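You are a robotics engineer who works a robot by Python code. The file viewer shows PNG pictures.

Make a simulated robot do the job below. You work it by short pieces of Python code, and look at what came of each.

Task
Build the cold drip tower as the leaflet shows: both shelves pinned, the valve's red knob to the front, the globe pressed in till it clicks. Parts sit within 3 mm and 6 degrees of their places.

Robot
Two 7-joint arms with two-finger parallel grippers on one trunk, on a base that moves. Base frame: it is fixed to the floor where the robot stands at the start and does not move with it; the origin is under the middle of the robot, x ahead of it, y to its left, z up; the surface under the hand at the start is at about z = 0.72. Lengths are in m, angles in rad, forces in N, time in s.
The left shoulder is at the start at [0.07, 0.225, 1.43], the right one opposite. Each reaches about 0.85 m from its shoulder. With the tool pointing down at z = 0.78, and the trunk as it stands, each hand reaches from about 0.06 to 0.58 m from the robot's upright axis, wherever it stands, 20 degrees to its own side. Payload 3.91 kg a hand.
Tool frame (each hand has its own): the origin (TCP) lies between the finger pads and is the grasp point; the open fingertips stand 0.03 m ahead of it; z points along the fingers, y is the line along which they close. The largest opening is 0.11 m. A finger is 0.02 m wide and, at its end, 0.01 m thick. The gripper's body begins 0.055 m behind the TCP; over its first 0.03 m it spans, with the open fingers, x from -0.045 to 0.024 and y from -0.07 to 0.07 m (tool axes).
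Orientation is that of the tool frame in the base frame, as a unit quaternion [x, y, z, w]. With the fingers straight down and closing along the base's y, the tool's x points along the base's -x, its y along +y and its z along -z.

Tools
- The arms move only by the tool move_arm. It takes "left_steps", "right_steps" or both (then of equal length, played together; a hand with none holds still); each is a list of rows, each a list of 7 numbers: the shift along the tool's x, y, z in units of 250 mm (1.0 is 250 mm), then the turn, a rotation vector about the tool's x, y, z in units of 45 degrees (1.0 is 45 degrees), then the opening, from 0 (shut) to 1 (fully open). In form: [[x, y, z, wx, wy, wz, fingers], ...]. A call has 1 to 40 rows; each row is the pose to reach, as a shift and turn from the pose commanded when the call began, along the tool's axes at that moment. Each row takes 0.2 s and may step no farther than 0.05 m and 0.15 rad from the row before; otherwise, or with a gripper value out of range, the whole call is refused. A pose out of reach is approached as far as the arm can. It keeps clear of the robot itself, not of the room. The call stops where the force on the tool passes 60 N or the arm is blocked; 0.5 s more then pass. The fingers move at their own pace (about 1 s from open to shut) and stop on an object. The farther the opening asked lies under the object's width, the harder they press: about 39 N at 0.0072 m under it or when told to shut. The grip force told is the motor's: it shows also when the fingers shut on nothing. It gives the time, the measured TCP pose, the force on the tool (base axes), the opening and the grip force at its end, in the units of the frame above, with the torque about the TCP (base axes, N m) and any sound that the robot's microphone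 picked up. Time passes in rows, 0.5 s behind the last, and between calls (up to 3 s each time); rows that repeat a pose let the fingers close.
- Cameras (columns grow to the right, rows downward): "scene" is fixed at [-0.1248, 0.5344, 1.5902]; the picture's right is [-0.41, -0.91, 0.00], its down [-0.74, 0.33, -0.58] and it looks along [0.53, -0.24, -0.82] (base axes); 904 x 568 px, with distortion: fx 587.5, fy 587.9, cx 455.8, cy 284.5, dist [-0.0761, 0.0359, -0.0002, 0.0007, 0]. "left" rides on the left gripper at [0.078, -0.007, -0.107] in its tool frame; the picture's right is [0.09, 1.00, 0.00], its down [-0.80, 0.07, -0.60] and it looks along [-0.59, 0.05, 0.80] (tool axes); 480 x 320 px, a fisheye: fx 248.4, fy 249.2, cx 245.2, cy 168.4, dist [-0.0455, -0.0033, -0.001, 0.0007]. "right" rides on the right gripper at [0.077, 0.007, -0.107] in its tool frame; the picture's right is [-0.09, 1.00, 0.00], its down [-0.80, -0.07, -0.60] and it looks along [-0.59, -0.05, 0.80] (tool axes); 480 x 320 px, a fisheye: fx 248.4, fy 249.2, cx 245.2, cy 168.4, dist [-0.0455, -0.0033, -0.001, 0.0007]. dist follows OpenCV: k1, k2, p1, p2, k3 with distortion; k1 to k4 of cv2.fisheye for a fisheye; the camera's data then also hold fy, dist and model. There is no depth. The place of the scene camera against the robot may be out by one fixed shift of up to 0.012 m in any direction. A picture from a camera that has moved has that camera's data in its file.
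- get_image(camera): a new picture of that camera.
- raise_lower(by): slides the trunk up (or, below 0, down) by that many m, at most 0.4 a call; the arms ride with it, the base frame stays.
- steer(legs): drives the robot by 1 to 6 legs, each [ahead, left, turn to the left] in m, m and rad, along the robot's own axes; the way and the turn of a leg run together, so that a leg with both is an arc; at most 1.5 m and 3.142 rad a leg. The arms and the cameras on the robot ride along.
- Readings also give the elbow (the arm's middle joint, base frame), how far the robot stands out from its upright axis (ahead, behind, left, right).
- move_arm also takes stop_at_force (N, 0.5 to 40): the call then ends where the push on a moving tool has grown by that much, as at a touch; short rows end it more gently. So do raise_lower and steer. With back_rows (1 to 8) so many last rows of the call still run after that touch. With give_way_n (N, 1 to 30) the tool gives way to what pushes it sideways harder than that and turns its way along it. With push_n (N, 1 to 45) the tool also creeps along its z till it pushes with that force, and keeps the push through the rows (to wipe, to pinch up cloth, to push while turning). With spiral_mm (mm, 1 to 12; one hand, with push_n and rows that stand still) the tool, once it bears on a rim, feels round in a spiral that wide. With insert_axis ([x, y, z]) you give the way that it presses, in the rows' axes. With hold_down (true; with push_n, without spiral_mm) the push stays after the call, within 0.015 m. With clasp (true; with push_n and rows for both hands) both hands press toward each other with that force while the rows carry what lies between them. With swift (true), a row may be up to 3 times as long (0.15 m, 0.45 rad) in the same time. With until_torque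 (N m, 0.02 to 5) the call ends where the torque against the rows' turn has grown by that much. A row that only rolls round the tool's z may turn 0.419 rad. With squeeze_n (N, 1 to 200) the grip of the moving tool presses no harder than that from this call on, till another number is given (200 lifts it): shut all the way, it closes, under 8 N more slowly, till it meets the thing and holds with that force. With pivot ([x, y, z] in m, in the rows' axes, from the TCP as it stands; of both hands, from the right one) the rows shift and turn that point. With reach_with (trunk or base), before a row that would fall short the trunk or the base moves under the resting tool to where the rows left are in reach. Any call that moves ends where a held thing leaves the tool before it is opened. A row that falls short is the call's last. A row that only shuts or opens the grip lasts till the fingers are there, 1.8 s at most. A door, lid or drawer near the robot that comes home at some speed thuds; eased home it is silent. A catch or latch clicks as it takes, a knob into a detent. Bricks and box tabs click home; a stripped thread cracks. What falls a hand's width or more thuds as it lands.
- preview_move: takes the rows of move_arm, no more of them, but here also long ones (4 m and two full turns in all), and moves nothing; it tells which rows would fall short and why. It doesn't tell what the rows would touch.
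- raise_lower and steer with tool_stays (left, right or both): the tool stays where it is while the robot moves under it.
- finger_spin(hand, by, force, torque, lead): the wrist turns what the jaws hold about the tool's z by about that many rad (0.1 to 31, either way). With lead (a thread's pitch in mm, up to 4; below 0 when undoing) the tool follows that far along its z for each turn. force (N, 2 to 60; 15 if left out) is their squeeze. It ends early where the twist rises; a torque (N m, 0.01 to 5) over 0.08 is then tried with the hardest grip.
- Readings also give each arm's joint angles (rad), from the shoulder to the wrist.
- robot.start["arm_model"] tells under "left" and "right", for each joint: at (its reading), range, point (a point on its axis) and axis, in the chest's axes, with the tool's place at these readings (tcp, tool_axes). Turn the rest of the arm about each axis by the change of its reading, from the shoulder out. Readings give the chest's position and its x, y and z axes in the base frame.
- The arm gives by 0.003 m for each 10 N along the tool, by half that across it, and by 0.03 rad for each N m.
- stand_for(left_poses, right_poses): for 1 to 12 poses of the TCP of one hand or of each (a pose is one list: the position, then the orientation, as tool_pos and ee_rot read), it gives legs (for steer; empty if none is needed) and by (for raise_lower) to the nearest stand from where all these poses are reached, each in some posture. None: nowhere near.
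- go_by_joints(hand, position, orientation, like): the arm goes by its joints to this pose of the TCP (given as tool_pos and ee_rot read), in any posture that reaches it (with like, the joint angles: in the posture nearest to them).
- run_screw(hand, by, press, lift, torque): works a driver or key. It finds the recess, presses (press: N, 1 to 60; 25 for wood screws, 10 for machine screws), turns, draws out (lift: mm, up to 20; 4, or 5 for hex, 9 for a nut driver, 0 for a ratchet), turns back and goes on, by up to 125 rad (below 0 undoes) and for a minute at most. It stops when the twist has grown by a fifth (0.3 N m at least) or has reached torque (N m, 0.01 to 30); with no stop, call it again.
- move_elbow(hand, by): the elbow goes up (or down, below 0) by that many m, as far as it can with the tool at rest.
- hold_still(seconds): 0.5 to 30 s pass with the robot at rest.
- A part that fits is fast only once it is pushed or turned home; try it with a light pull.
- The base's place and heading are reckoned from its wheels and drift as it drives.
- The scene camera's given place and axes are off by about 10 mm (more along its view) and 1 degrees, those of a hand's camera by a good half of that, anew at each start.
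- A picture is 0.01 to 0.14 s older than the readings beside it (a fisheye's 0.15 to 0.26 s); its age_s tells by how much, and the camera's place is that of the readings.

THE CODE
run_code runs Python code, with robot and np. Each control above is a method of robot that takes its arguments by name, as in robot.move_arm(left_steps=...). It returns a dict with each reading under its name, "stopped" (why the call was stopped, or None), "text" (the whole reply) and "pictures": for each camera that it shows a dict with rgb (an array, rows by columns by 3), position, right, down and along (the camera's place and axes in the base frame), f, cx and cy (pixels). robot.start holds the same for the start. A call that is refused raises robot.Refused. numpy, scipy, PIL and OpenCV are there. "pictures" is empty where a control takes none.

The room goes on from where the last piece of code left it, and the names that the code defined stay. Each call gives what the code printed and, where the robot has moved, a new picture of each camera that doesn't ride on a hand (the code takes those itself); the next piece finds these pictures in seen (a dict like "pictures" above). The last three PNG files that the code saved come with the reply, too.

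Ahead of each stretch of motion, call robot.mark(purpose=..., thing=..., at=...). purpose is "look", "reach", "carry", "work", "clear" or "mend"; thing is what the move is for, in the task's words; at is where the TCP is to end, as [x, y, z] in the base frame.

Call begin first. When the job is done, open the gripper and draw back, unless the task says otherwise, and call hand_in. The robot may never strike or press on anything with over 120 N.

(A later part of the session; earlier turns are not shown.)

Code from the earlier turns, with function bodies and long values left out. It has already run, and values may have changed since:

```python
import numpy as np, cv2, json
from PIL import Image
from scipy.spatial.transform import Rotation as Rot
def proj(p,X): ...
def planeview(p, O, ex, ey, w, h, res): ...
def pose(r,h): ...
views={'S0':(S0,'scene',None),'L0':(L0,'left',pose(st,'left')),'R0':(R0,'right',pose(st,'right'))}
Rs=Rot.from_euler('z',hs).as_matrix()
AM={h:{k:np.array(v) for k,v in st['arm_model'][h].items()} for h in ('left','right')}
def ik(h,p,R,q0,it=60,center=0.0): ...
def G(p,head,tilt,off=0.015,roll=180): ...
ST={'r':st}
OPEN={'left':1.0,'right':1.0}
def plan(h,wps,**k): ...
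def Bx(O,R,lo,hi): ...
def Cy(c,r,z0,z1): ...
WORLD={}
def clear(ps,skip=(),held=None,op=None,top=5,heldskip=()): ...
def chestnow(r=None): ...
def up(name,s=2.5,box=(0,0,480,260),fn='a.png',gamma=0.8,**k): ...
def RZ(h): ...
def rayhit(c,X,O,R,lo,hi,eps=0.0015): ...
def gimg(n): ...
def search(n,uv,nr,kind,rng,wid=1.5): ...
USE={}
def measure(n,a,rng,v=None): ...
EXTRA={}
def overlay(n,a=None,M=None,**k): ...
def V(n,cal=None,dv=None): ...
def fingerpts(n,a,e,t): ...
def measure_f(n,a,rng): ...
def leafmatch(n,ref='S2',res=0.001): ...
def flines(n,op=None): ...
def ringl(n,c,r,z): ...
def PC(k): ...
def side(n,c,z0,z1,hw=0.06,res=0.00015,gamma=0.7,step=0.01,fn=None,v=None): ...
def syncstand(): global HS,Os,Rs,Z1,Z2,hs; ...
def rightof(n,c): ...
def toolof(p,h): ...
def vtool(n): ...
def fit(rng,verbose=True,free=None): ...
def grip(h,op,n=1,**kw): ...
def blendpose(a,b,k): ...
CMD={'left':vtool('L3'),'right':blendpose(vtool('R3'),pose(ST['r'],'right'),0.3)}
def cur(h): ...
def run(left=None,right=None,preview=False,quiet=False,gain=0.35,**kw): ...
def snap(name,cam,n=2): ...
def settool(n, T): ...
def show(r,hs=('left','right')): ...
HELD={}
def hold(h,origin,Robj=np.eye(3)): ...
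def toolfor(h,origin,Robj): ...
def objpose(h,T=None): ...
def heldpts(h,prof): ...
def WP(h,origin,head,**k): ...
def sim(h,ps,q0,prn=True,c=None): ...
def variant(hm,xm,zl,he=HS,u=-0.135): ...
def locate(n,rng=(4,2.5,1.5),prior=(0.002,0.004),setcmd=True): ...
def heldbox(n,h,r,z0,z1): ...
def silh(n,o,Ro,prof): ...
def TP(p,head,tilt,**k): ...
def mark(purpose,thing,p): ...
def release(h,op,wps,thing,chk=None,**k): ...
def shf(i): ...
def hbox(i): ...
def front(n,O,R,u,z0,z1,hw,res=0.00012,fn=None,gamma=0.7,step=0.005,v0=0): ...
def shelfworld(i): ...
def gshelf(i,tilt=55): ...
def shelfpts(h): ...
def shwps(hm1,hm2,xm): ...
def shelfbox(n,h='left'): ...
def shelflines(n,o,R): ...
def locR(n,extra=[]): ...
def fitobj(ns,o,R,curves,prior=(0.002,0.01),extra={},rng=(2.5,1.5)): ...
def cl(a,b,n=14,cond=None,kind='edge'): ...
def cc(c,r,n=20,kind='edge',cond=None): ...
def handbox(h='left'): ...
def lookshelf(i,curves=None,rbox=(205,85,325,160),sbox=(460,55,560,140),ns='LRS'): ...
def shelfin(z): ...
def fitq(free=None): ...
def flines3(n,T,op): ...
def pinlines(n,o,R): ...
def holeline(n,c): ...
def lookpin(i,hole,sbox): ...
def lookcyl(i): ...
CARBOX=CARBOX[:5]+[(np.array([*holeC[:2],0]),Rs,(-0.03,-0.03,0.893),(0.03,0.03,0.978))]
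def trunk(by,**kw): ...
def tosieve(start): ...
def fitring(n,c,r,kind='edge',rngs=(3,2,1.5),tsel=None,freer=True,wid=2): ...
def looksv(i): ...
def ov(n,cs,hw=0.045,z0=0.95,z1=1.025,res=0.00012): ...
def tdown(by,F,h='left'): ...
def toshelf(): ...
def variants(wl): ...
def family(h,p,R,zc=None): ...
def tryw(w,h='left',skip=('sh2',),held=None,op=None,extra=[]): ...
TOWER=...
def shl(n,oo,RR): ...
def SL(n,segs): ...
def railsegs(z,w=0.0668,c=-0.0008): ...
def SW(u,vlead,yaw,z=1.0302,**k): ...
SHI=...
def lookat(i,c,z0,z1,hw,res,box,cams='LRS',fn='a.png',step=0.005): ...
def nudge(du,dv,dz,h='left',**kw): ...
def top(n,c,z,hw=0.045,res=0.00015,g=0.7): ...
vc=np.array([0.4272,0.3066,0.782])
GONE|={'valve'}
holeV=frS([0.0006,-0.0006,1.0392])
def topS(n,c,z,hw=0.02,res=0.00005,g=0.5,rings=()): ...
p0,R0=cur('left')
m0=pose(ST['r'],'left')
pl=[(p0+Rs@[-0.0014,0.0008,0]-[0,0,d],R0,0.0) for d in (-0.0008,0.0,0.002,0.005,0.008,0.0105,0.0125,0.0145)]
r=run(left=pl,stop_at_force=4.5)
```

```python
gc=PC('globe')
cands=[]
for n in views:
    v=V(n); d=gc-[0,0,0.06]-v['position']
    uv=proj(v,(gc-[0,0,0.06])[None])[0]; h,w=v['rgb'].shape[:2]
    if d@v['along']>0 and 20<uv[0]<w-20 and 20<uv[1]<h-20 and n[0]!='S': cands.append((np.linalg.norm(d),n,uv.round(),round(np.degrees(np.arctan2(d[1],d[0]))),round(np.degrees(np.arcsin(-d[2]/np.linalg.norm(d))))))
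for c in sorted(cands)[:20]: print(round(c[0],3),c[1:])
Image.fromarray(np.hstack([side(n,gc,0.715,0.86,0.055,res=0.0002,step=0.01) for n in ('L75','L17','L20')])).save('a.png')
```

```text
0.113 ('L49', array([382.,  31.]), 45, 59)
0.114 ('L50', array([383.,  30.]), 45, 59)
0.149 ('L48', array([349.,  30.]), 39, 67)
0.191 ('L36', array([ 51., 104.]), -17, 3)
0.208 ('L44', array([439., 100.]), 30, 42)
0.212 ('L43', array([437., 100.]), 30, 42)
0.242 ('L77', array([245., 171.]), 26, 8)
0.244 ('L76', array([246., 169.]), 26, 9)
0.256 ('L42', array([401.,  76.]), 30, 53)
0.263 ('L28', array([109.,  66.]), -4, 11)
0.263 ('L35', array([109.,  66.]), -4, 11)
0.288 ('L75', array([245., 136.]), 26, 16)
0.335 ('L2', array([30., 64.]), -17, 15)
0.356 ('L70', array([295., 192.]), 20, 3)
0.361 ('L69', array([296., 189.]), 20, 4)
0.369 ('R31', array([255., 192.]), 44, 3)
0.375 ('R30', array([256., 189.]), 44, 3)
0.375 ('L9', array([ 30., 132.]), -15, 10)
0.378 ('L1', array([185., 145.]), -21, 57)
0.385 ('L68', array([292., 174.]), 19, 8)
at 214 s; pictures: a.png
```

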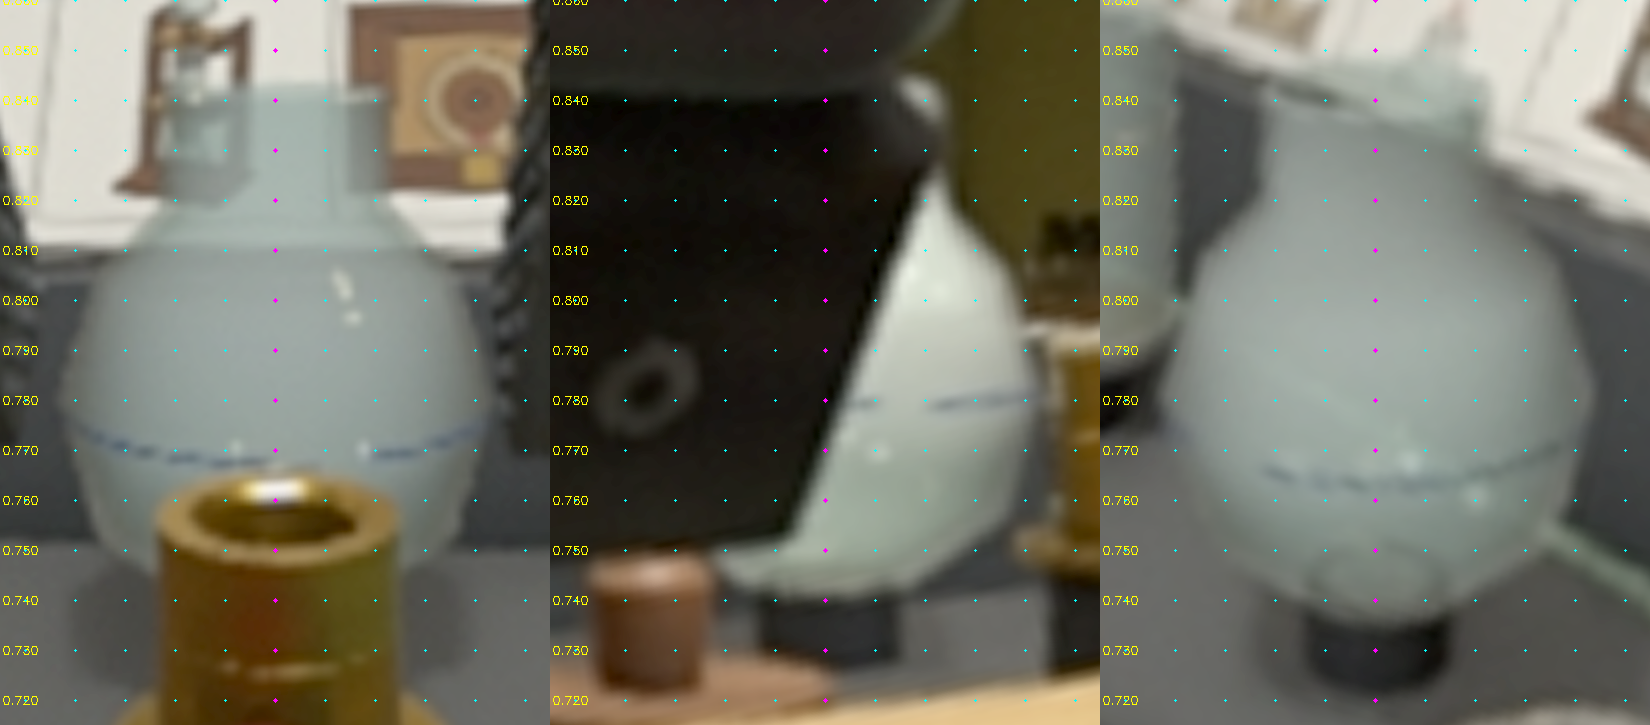

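```python
def best(h,p,R,zc=None):
    c,Rc=chestnow()
    if zc: c=np.array([c[0],c[1],zc])
    rng=AM[h]['range']; b=(-1,None); 
    for s in ([0.8,0.2,-1.0,1.35,0.1,-1.5,1.25],[0.6,0.1,-0.8,1.4,0.2,-1.2,0.6],[-0.1,0.63,-0.86,1.4,0.57,-0.6,1.0]):
        q,e=ik(h,(p-c)@Rc,Rc.T@R,s,it=50,center=0.1)
        if e<5e-4:
            m=np.min(np.minimum(q-rng[:,0],rng[:,1]-q))
            if m>b[0]: b=(round(m,2),q.round(2))
    return b
for tl in (25,35,45):
    for hd in (0,15,29):
        print(tl,hd,'stand',best('left',*G([holeV[0],holeV[1],1.19],hd,tl,off=0.02)),'pick',best('left',*G([gc[0],gc[1],0.836],hd,tl,off=0.02)))
```

```text
25 0 stand (np.float64(0.74), array([ 0.55,  0.35, -0.82,  1.77,  0.46, -1.08,  0.45])) pick (np.float64(1.0), array([-0.06,  0.71, -0.75,  1.22,  0.47,  0.02,  0.91]))
25 15 stand (np.float64(0.62), array([ 0.96,  0.41, -1.34,  1.64,  0.74, -1.39,  0.77])) pick (np.float64(0.76), array([ 0.01,  0.64, -0.89,  1.22,  0.71, -0.25,  0.98]))
25 29 stand (np.float64(0.36), array([ 1.12,  0.34, -1.42,  1.53,  0.22, -1.65,  1.42])) pick (np.float64(0.6), array([ 0.05,  0.5 , -0.87,  1.15,  0.87, -0.43,  0.93]))
35 0 stand (np.float64(0.74), array([ 0.64,  0.36, -0.7 ,  1.75, -0.19, -1.27,  0.96])) pick (np.float64(1.14), array([ 0.02,  0.84, -0.84,  1.34,  0.32, -0.19,  1.02]))
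35 15 stand (np.float64(0.56), array([ 0.81,  0.27, -1.05,  1.6 ,  0.82, -1.45,  0.42])) pick (np.float64(1.0), array([-0.03,  0.7 , -0.75,  1.36,  0.46, -0.41,  0.97]))
35 29 stand (np.float64(0.34), array([ 0.97,  0.29, -1.13,  1.52,  0.14, -1.66,  1.28])) pick (np.float64(0.85), array([ 0.43,  0.79, -1.48,  1.32,  0.62, -0.85,  1.5 ]))
45 0 stand (np.float64(0.54), array([ 0.6 ,  0.14, -0.45,  1.67, -0.31, -1.44,  0.78])) pick (np.float64(1.1), array([ 0.14,  0.93, -0.93,  1.41,  0.11, -0.34,  1.17]))
45 15 stand (np.float64(0.44), array([ 0.76,  0.19, -0.82,  1.58,  0.46, -1.57,  0.55])) pick (np.float64(1.08), array([ 0.19,  0.88, -1.02,  1.43,  0.22, -0.59,  1.32]))
45 29 stand (np.float64(0.3), array([ 0.87,  0.19, -0.88,  1.48,  0.06, -1.7 ,  1.15])) pick (np.float64(1.1), array([ 0.25,  0.81, -1.07,  1.41,  0.29, -0.82,  1.43]))
at 214 s; pictures: none, as the robot has not moved
```

```python
WORLD['valve']=[Cy(vc,0.018,0.726,0.756)]; WORLD['valveIn']=[Cy(holeV,0.016,1.039,1.077),Cy(holeV,0.023,1.039,1.0445),Bx(holeV*[1,1,0],Rs,(-0.036,-0.008,1.044),(-0.016,0.008,1.061))]
HG=5; gg=np.array([gc[0],gc[1],0.836]); gG,gGR=G(gg,HG,30,off=0.02); preG=gG-0.05*gGR[:,2]+[0,0,0.005]
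p0,R0=cur('left')
Wg=[dict(p=p0-0.055*R0[:,2],b=0.03),TP([0.51,0.13,1.09],5,40,b=0.08,op=0.62),TP([0.435,0.32,0.93],HG,31,b=0.06),dict(p=preG,R=gGR)]
OPEN['left']=0.46; pl=tryw(Wg,skip=(),extra=[(gG,gGR,0.62)]); pv=run(left=pl,preview=True); OPEN['left']=0.0
clear([(gG,gGR,0.62)],top=5)
if 'every row is in reach' in pv['text']:
    mark('clear','valve',Wg[0]['p']); grip('left',0.46)
    mark('reach','globe',gG)
    r=run(left=plan('left',Wg))
    snap('L84','left'); snap('R84','right'); snap('S84','scene')
    USE['L84']=set(GONE)|{'globe'}; EXTRA['L84']=CARBOX+[(gc*[1,1,0],np.eye(3),(-0.043,-0.043,0.74),(0.043,0.043,0.82))]; q=locate('L84'); print('to grasp (tool)',(gG-cur('left')[0])@gGR, Rot.from_matrix(gGR@cur('left')[1].T).as_rotvec())
    up('L84',s=3,fn='a.png',pts=q)
    side('L84',gc,0.715,0.86,0.055,res=0.00016,step=0.005,fn='b.png')
    locR('R84',TOWER+SHI)
    Image.fromarray(np.hstack([side(n,holeV,1.0,1.09,0.045,res=0.00013,step=0.005) for n in ('R84','S84')])).save('c.png')
```

```text
15 margin [1.53 0.62 0.95 0.42 0.66 0.41 1.61] err 0.0001 end [ 0.38  1.02 -1.62  1.49  0.79 -0.44  1.3 ] elb [0.137 0.465 1.247]
clear: fing/valveIn 8@0, fing/shelfHi 17@0, fing/pinHi 21@0, fing/rail2 25@0
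15 rows: every row is in reach
clear: fing/globe 2@0, body/globe 52@0, fing/leaflet 57@0, body/lid 58@0, body/feet2 67@0
left p [0.6528 0.071  1.0758] S [-0.0122  0.002   1.0758] head 29.3 tilt 44.9 F [0.2, 0.6, -0.9] mean [0.62, -0.24, 0.27] T [0.03, -0.01, -0.03] op 0.0504 g 0.1 
   q [0.787, 0.215, -1.065, 1.33, 0.152, -1.478, 1.274] elb [0.289, 0.2705, 1.2044]
t 215.2 stopped None chest [0.0076, -0.0021, 1.4071] {}
left read-aim mm (stand axes) [0.4 0.4 0.4] mrad [4. 4. 2.]
left p [0.4517 0.3435 0.8764] S [-0.0542  0.3381  0.8764] head 5.2 tilt 30.3 F [0.0, -0.2, 0.2] mean None T [-0.02, 0.0, -0.03] op 0.0684 g 0.1 
   q [0.368, 1.021, -1.599, 1.513, 0.794, -0.45, 1.278] elb [0.1304, 0.4708, 1.2422]
t 219.2 stopped None chest [0.005, -0.0003, 1.408] {}
L84 pts 216 med 0.33 shift mm (stand axes) [-0.3  1.2 -1.1] mrad [-3.8  0.5  4.8] vis-read [-0.6  1.  -1.1]
to grasp (tool) [ 0.0033 -0.0011  0.0528] [ 0.0028 -0.0009 -0.0053]
R84 pts 105 med 0.26 shift mm (stand axes) [-0.2  0.7  0.5] mrad [-0.  -0.7  0.8] vis-read [-2.5 -0.1  1.1]
at 219 s; pictures: scene, a.png, b.png, c.png
```

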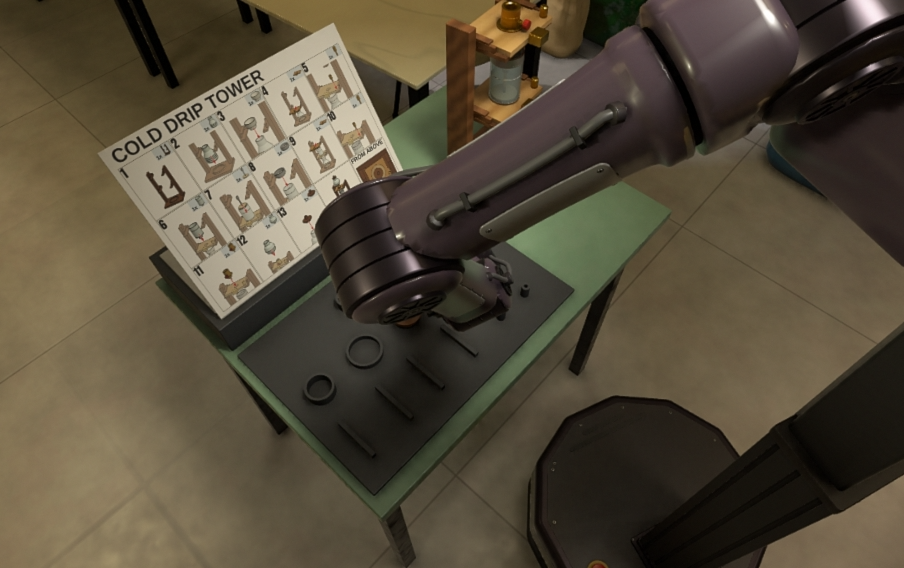

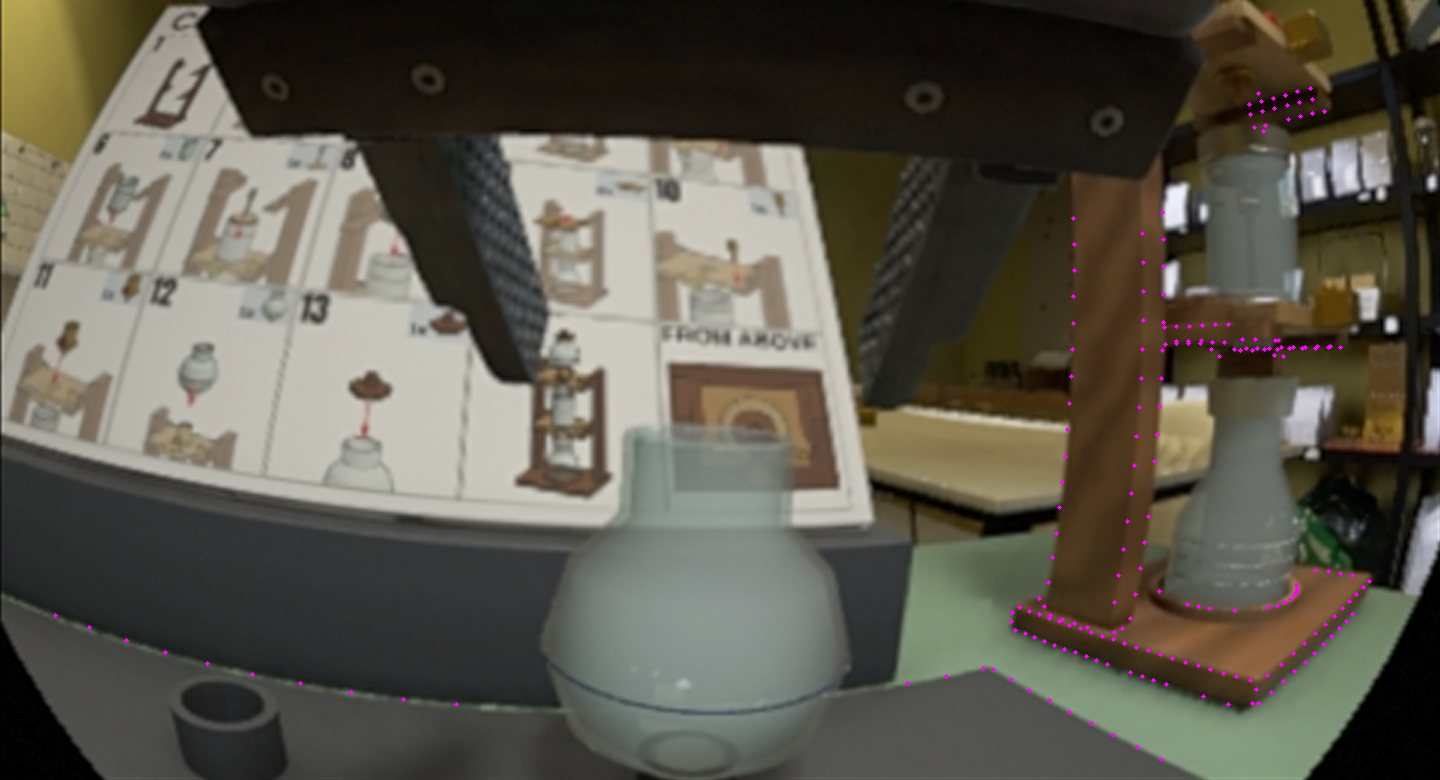

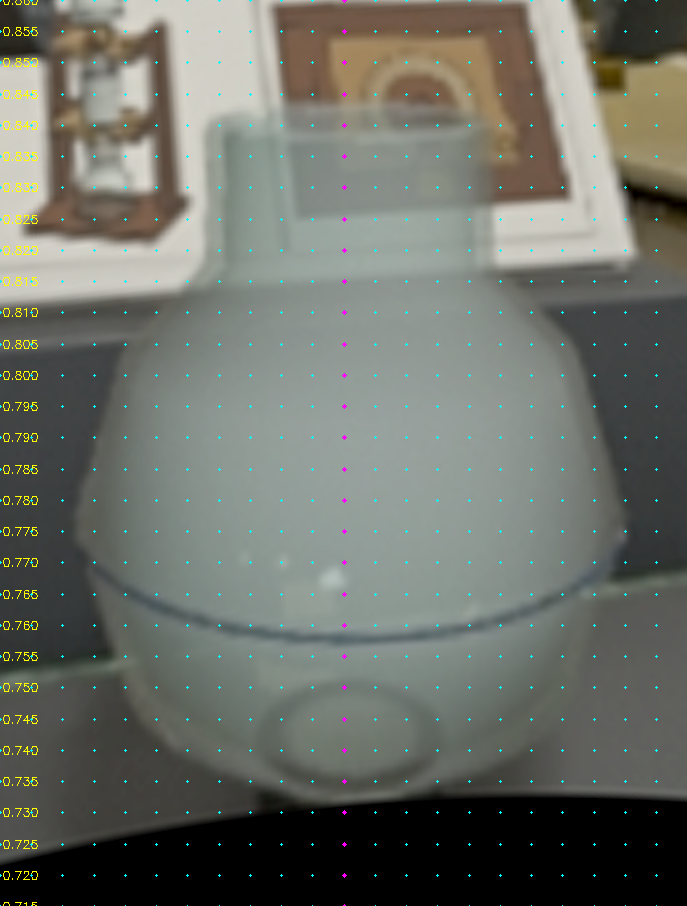

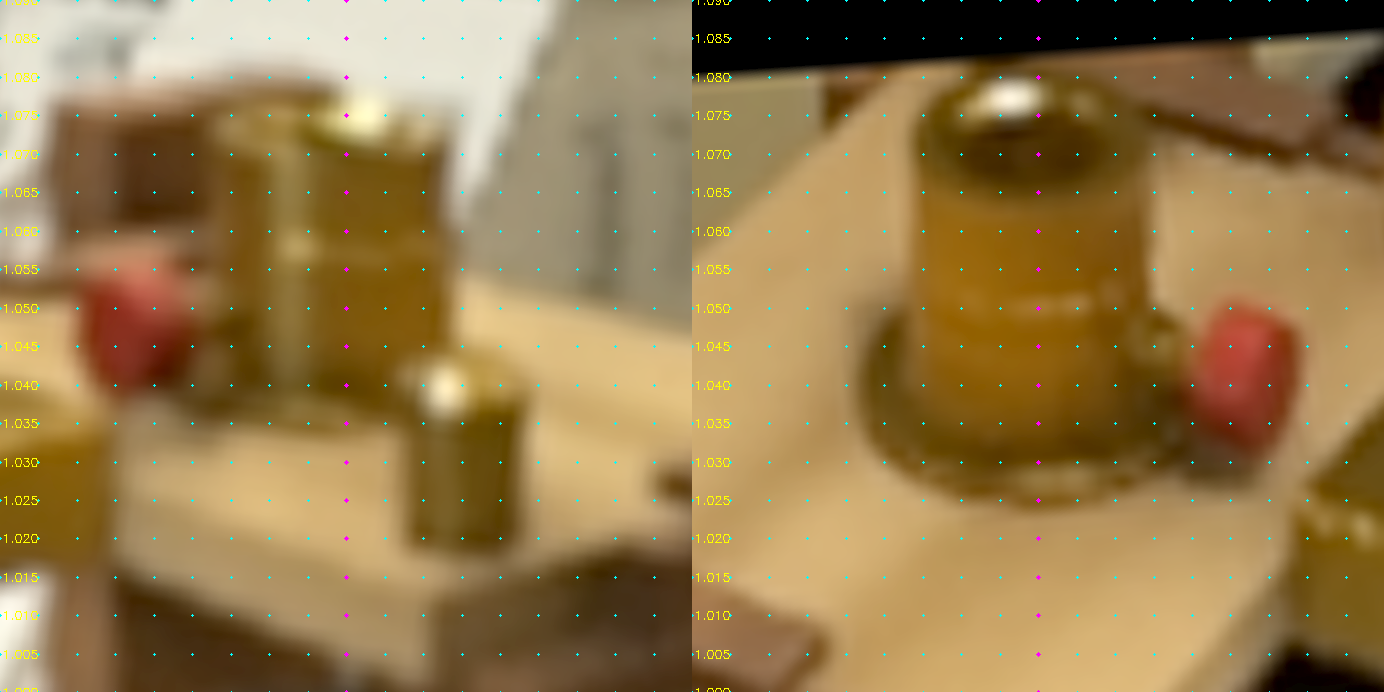

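```python
gc=PC('globe')+[0.0004,-0.0007,0]; gg=np.array([gc[0],gc[1],0.8355]); gG,gGR=G(gg,HG,48,off=0.022)
pl=tryw([dict(p=gG-0.022*gGR[:,2],R=gGR,b=0.012),dict(p=gG,R=gGR,v=0.02)],skip=())
r=run(left=pl)
snap('L85','left'); USE['L85']=USE['L84']; EXTRA['L85']=EXTRA['L84']; q=locate('L85'); print('to grasp (tool)',(gG-cur('left')[0])@gGR, Rot.from_matrix(gGR@cur('left')[1].T).as_rotvec())
up('L85',s=3,fn='a.png',pts=q)
side('L85',gc,0.715,0.86,0.055,res=0.00016,step=0.005,fn='b.png')
```

```text
6 margin [1.54 1.41 0.98 0.97 0.75 1.5  1.47] err 0.0002 end [ 0.54  1.   -1.48  1.43  0.13 -0.47  1.53] elb [0.163 0.464 1.257]
clear: fing/globe 3@5, body/globe 56@5, fing/leaflet 58@5, fing/valve 96@5
left read-aim mm (stand axes) [ 1.4 -2.9  2. ] mrad [ 4. -5. -8.]
left p [0.5003 0.3444 0.8538] S [-0.0114  0.3151  0.8538] head 4.9 tilt 47.9 F [-0.6, -0.1, 0.0] mean None T [-0.02, 0.01, 0.01] op 0.0684 g 0.0 
   q [0.555, 1.016, -1.497, 1.461, 0.138, -0.494, 1.527] elb [0.1607, 0.4707, 1.2601]
t 220.8 stopped None chest [0.0062, 0.0007, 1.4073] {}
L85 pts 194 med 0.38 shift mm (stand axes) [-0.9 -0.3 -1.5] mrad [-5.5  3.5  1.5] vis-read [-1.7  1.7 -2.4]
to grasp (tool) [-0.0001  0.0013 -0.0005] [0.0038 0.0004 0.0022]
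at 221 s; pictures: scene, a.png, b.png
```

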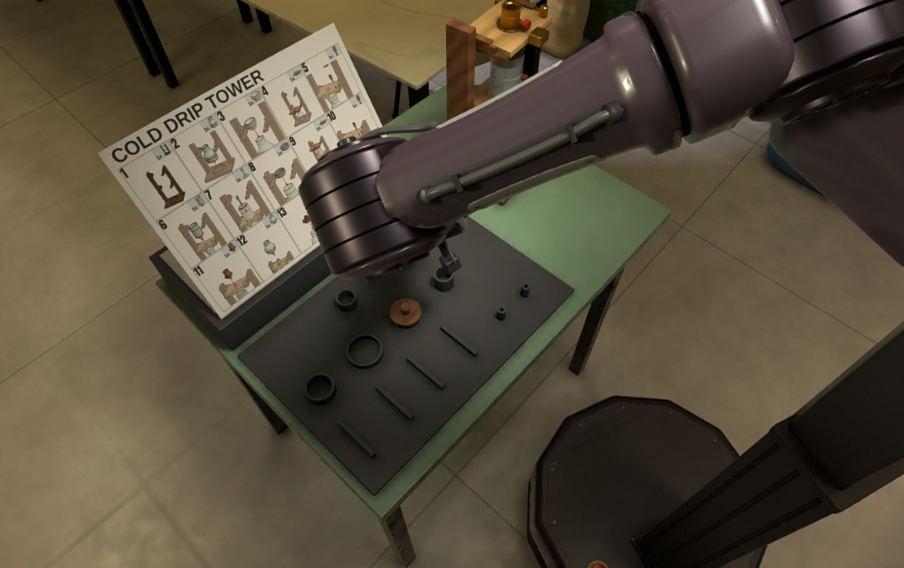

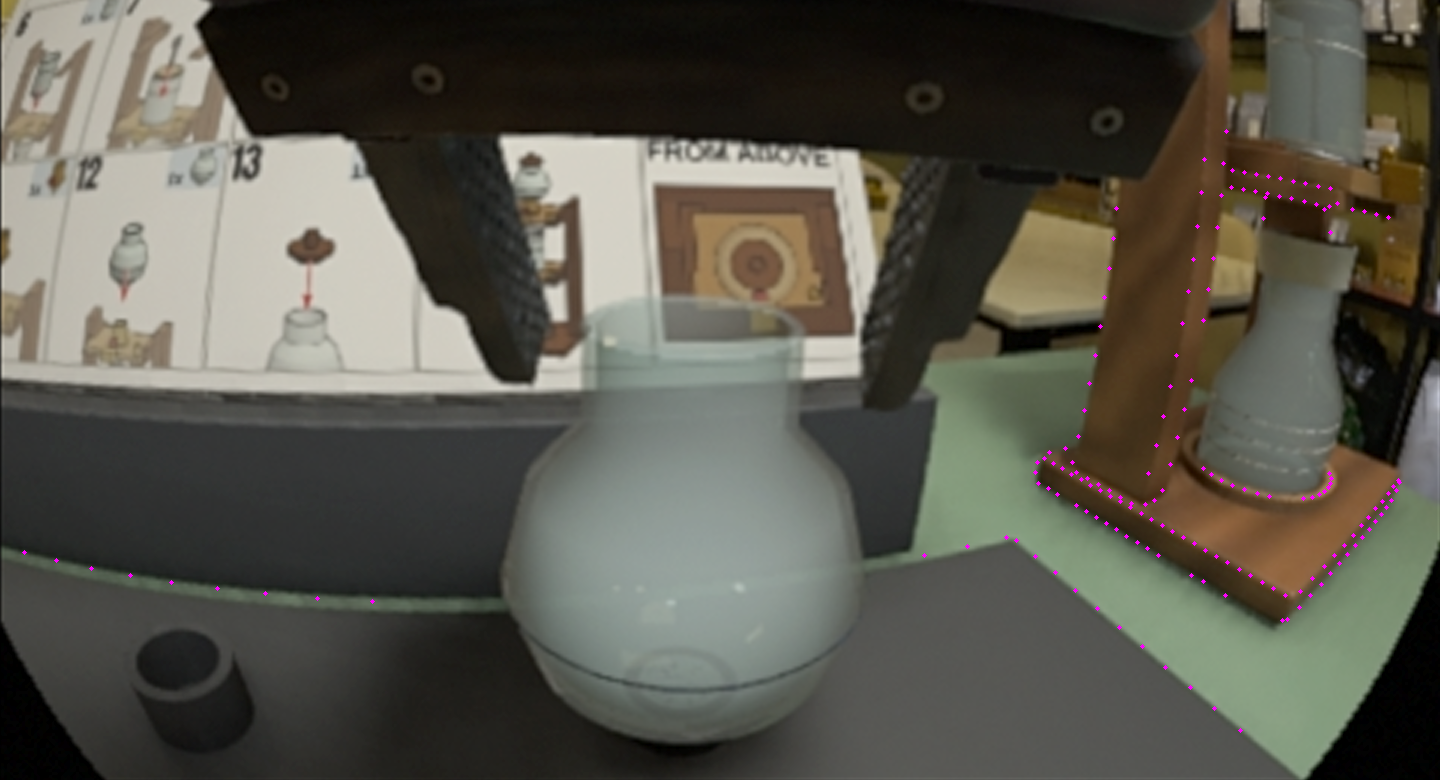

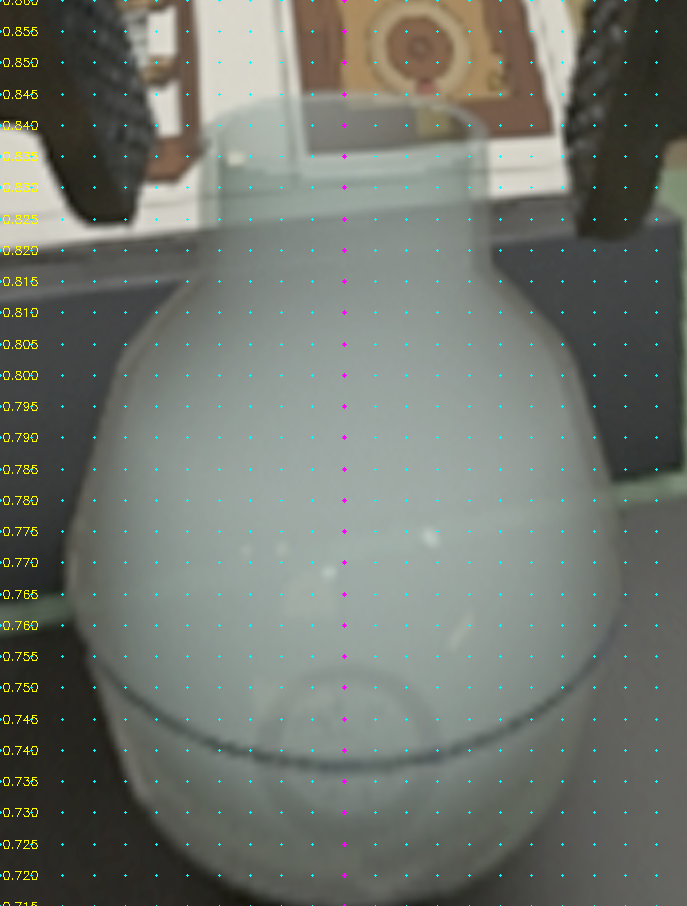

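```python
p,R=cur('left'); tp=p+R@[0.0,0.0014,0.0]+[0,0,-0.0012]
r=run(left=[(tp,R,0.62),(tp,R,0.0)],squeeze_n=39)
snap('L86','left'); USE['L86']=USE['L84']; EXTRA['L86']=EXTRA['L84']; q=locate('L86'); print('to grasp (tool)',(gG-cur('left')[0])@gGR, Rot.from_matrix(gGR@cur('left')[1].T).as_rotvec())
side('L86',gc,0.715,0.86,0.055,res=0.00016,step=0.005,fn='b.png')
hold('left',np.array([gc[0],gc[1],0.7425])); print(HELD['left'][0])
GONE|={'globe'}
topV=np.array([holeV[0],holeV[1],1.075])
HP=heldpts('left',[(0.011,-0.016,0),(0.02,0,0.004),(0.037,0.012,0.066),(0.044,0.03,0.045),(0.0225,0.066,0.1)])
p0=cur('left')[0]
pl=tryw([dict(p=p0+[0,0,0.024],b=0.0,v=0.015),dict(p=p0+[-0.01,-0.01,0.10],b=0.05),WP('left',[0.52,0.20,1.07],-5,b=0.08),WP('left',topV+[-0.035,0.025,0.05],-5,b=0.03),WP('left',topV+[0,0,0.04],-5,b=0.012),WP('left',topV+[0,0,0.024],-5,v=0.02)],skip=('globe',),held=HP,op=0.045)
run(left=pl,preview=True)
```

```text
left read-aim mm (stand axes) [ 0.9 -0.3  1.7] mrad [ 2. -8. -5.]
left p [0.4988 0.3466 0.8519] S [-0.0116  0.3177  0.8519] head 4.7 tilt 47.7 F [-0.8, 0.8, -0.5] mean None T [0.0, 0.01, 0.02] op 0.0449 g 38.7 
   q [0.55, 1.018, -1.497, 1.457, 0.148, -0.485, 1.527] elb [0.1624, 0.467, 1.2584]
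t 222.3 stopped None chest [0.0059, 0.0008, 1.4072] {}
L86 pts 191 med 0.44 shift mm (stand axes) [ 0.1  0.  -1. ] mrad [-7.   1.6  2.8] vis-read [-0.4  0.1 -1.9]
to grasp (tool) [-0.0007 -0.0001 -0.0019] [0.0084 0.0047 0.0019]
[0.0619 0.0008 0.0889]
17 margin [1.6  0.85 1.08 0.34 0.03 1.18 0.49] err 0.0001 end [ 1.35  0.45 -1.23  1.49 -1.26 -0.8   2.32] elb [0.344 0.337 1.353]
clear: held/valveIn 6@16, held/table 14@0, held/leaflet 23@0, held/valve 41@0
17 rows: every row is in reach
at 222 s; pictures: scene, b.png
```

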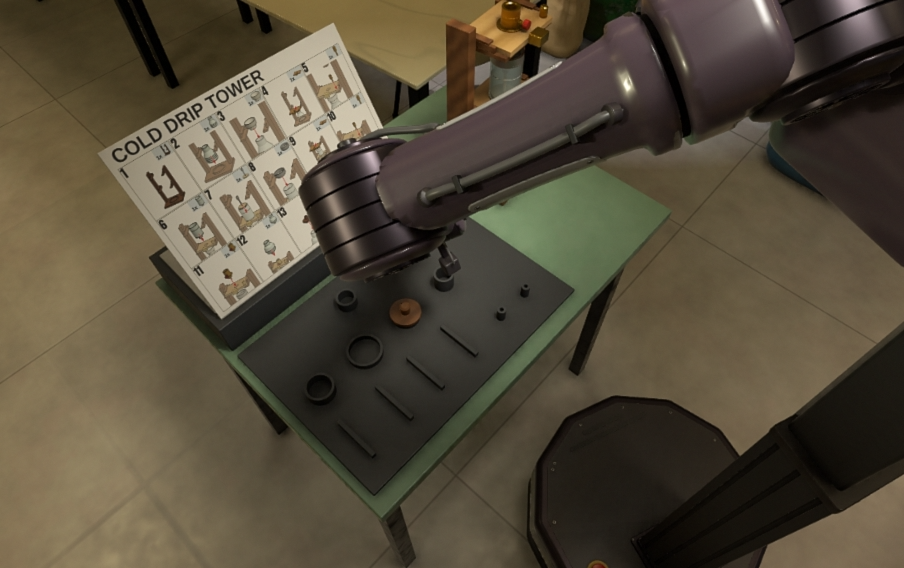

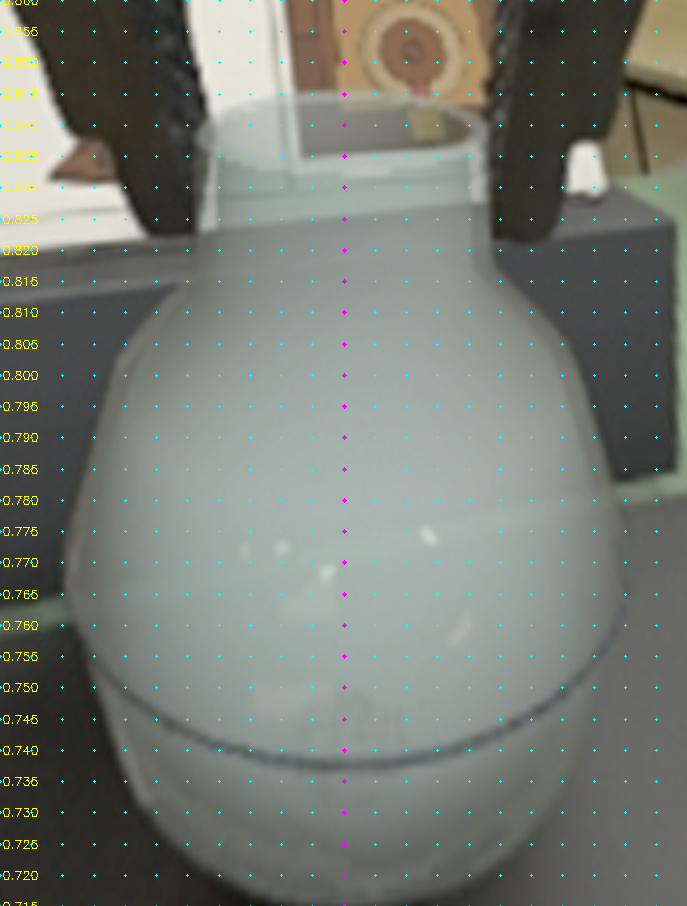

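```python
CMD['left']=blendpose(cur('left'),pose(ST['r'],'left'),0.5); hold('left',np.array([gc[0],gc[1],0.7425])); print(HELD['left'][0])
HP=heldpts('left',[(0.011,-0.016,0),(0.02,0,0.004),(0.037,0.012,0.066),(0.044,0.03,0.045),(0.0225,0.066,0.1)]); p0=cur('left')[0]
def gw(h1,h2): return [dict(p=p0+[0,0,0.024],b=0.0,v=0.015),dict(p=p0+[-0.01,-0.01,0.10],b=0.05),WP('left',[0.52,0.20,1.07],h1,b=0.08),WP('left',topV+[-0.035,0.025,0.05],h2,b=0.03),WP('left',topV+[0,0,0.04],h2,b=0.012),WP('left',topV+[0,0,0.024],h2,v=0.02)]
for h1,h2 in ((5,5),(10,10),(15,10),(15,15),(20,20),(25,15)):
    print(h1,h2,end=' '); pl=tryw(gw(h1,h2),skip=('globe',),held=HP,op=0.045)
```

```text
[0.0628 0.0003 0.0895]
5 5 17 margin [1.33 0.76 0.99 0.37 0.03 1.05 0.08] err 0.0002 end [ 1.6   0.36 -1.58  1.43 -1.29 -0.66  2.72] elb [0.359 0.309 1.417]
clear: held/valveIn 6@16, held/table 14@0, held/leaflet 23@0, held/valve 41@0
10 10 18 margin [1.26 0.69 0.9  0.39 0.03 0.99 0.03] err 0.0135 end [ 1.67  0.29 -1.67  1.38 -1.33 -0.61  2.87] elb [0.363 0.29  1.434]
clear: held/valveIn 6@17, held/table 13@0, held/leaflet 23@0, held/valve 41@0
15 10 17 margin [1.27 0.7  0.9  0.41 0.03 0.94 0.03] err 0.0252 end [ 1.66  0.29 -1.66  1.38 -1.33 -0.62  2.86] elb [0.363 0.291 1.433]
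clear: held/valveIn 6@16, held/table 14@0, held/leaflet 23@0, held/valve 41@0
15 15 18 margin [1.27 0.64 0.9  0.41 0.03 0.96 0.03] err 0.032 end [ 1.67  0.23 -1.67  1.31 -1.4  -0.62  2.96] elb [0.367 0.273 1.434]
clear: held/valveIn 6@17, held/table 13@0, held/leaflet 23@0, held/valve 41@0
20 20 18 margin [1.28 0.59 0.93 0.43 0.03 0.91 0.03] err 0.0503 end [ 1.63  0.19 -1.61  1.21 -1.44 -0.66  2.97] elb [0.369 0.259 1.423]
clear: held/valveIn 6@17, held/table 13@0, held/leaflet 23@0, held/valve 41@0
25 15 18 margin [1.27 0.64 0.9  0.45 0.03 0.85 0.03] err 0.0585 end [ 1.67  0.23 -1.67  1.31 -1.4  -0.62  2.96] elb [0.367 0.273 1.434]
clear: held/valveIn 6@17, held/table 13@0, held/leaflet 23@0, held/valve 41@0
at 222 s; pictures: none, as the robot has not moved
```

```python
for h1,h2 in ((-10,-10),(-15,-15),(-20,-15),(-25,-20),(-30,-15),(-30,-5)):
    print(h1,h2,end=' '); pl=tryw(gw(h1,h2),skip=('globe',),held=HP,op=0.045)
```

```text
-10 -10 17 margin [1.66 0.88 1.08 0.34 0.08 1.22 0.66] err 0.0001 end [ 1.28  0.48 -1.15  1.52 -1.22 -0.79  2.16] elb [0.336 0.346 1.338]
clear: held/valveIn 6@16, held/table 14@0, held/leaflet 23@0, held/valve 41@0
-15 -15 17 margin [1.67 0.92 1.08 0.34 0.16 1.29 0.79] err 0.0001 end [ 1.28  0.53 -1.15  1.54 -1.17 -0.72  2.06] elb [0.331 0.358 1.339]
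clear: held/valveIn 6@16, held/table 14@0, held/leaflet 23@0, held/valve 41@0
-20 -15 17 margin [1.65 0.93 1.08 0.34 0.18 1.3  0.81] err 0.0001 end [ 1.29  0.53 -1.17  1.54 -1.16 -0.71  2.06] elb [0.331 0.358 1.342]
clear: held/valveIn 6@16, held/table 14@0, held/leaflet 23@0, held/valve 41@0
-25 -20 17 margin [1.66 0.96 1.08 0.35 0.24 1.37 0.93] err 0.0002 end [ 1.29  0.57 -1.17  1.55 -1.11 -0.64  1.96] elb [0.326 0.368 1.343]
clear: held/valveIn 6@16, held/table 14@0, held/leaflet 23@0, held/valve 41@0
-30 -15 17 margin [1.64 0.93 1.08 0.36 0.2  1.31 0.83] err 0.0002 end [ 1.31  0.53 -1.19  1.54 -1.16 -0.7   2.08] elb [0.332 0.359 1.346]
clear: held/valveIn 6@16, held/table 14@0, held/leaflet 23@0, held/valve 41@0
-30 -5 17 margin [1.61 0.85 1.08 0.36 0.07 1.19 0.6 ] err 0.0001 end [ 1.34  0.45 -1.21  1.49 -1.27 -0.81  2.31] elb [0.344 0.336 1.35 ]
clear: held/valveIn 6@16, held/table 14@0, held/leaflet 23@0, held/valve 41@0
at 222 s; pictures: none, as the robot has not moved
```

```python
pl=tryw(gw(-20,-15),skip=('globe',),held=HP,op=0.045); pv=run(left=pl,preview=True)
if 'every row is in reach' in pv['text']:
    mark('carry','globe',toolfor('left',topV,RZ(np.radians(-15)))[0])
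    r=run(left=pl)
    q=lookat(87,topV,1.045,1.125,0.03,0.00011,(0.045,-0.02,0.1),cams='LRS')
    up('L87',s=3,fn='b.png',pts=q); up('R87',s=4,box=(100,0,440,230),fn='c.png')
```

```text
17 margin [1.65 0.93 1.08 0.34 0.18 1.3  0.81] err 0.0001 end [ 1.29  0.53 -1.17  1.54 -1.16 -0.71  2.06] elb [0.331 0.358 1.342]
clear: held/valveIn 6@16, held/table 14@0, held/leaflet 23@0, held/valve 41@0
17 rows: every row is in reach
left read-aim mm (stand axes) [-0.9 -4.7 -0.6] mrad [ 8. -3. -4.]
left p [0.6533 0.073  1.2068] S [-0.0108  0.0035  1.2068] head -10.2 tilt 47.9 F [0.2, 0.1, -0.7] mean None T [-0.01, 0.0, 0.02] op 0.0449 g 38.5 
   q [1.297, 0.518, -1.171, 1.548, -1.178, -0.726, 2.08] elb [0.3298, 0.3591, 1.3448]
t 226.8 stopped None chest [0.0077, -0.0006, 1.4082] {}
L87 pts 16 med 0.16 shift mm (stand axes) [-0.7 -2.5 -1.8] mrad [-1.6  1.6 -1.2] vis-read [-0.2  0.1 -1.2]
R87 pts 94 med 0.23 shift mm (stand axes) [ 0.6 -0.3 -0. ] mrad [-0.7  1.4 -0.1] vis-read [ 0.4  0.  -0.6]
origin - target (stand) [-1.1 -4.5 22.2] axis [ 0.    -0.002  1.   ] yaw -15.2
L87 picture right in stand axes [-0.57 -0.82]; R87 picture right in stand axes [ 0.76 -0.65]; S87 picture right in stand axes [-0.86 -0.5 ];
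at 227 s; pictures: scene, a.png, b.png, c.png
```

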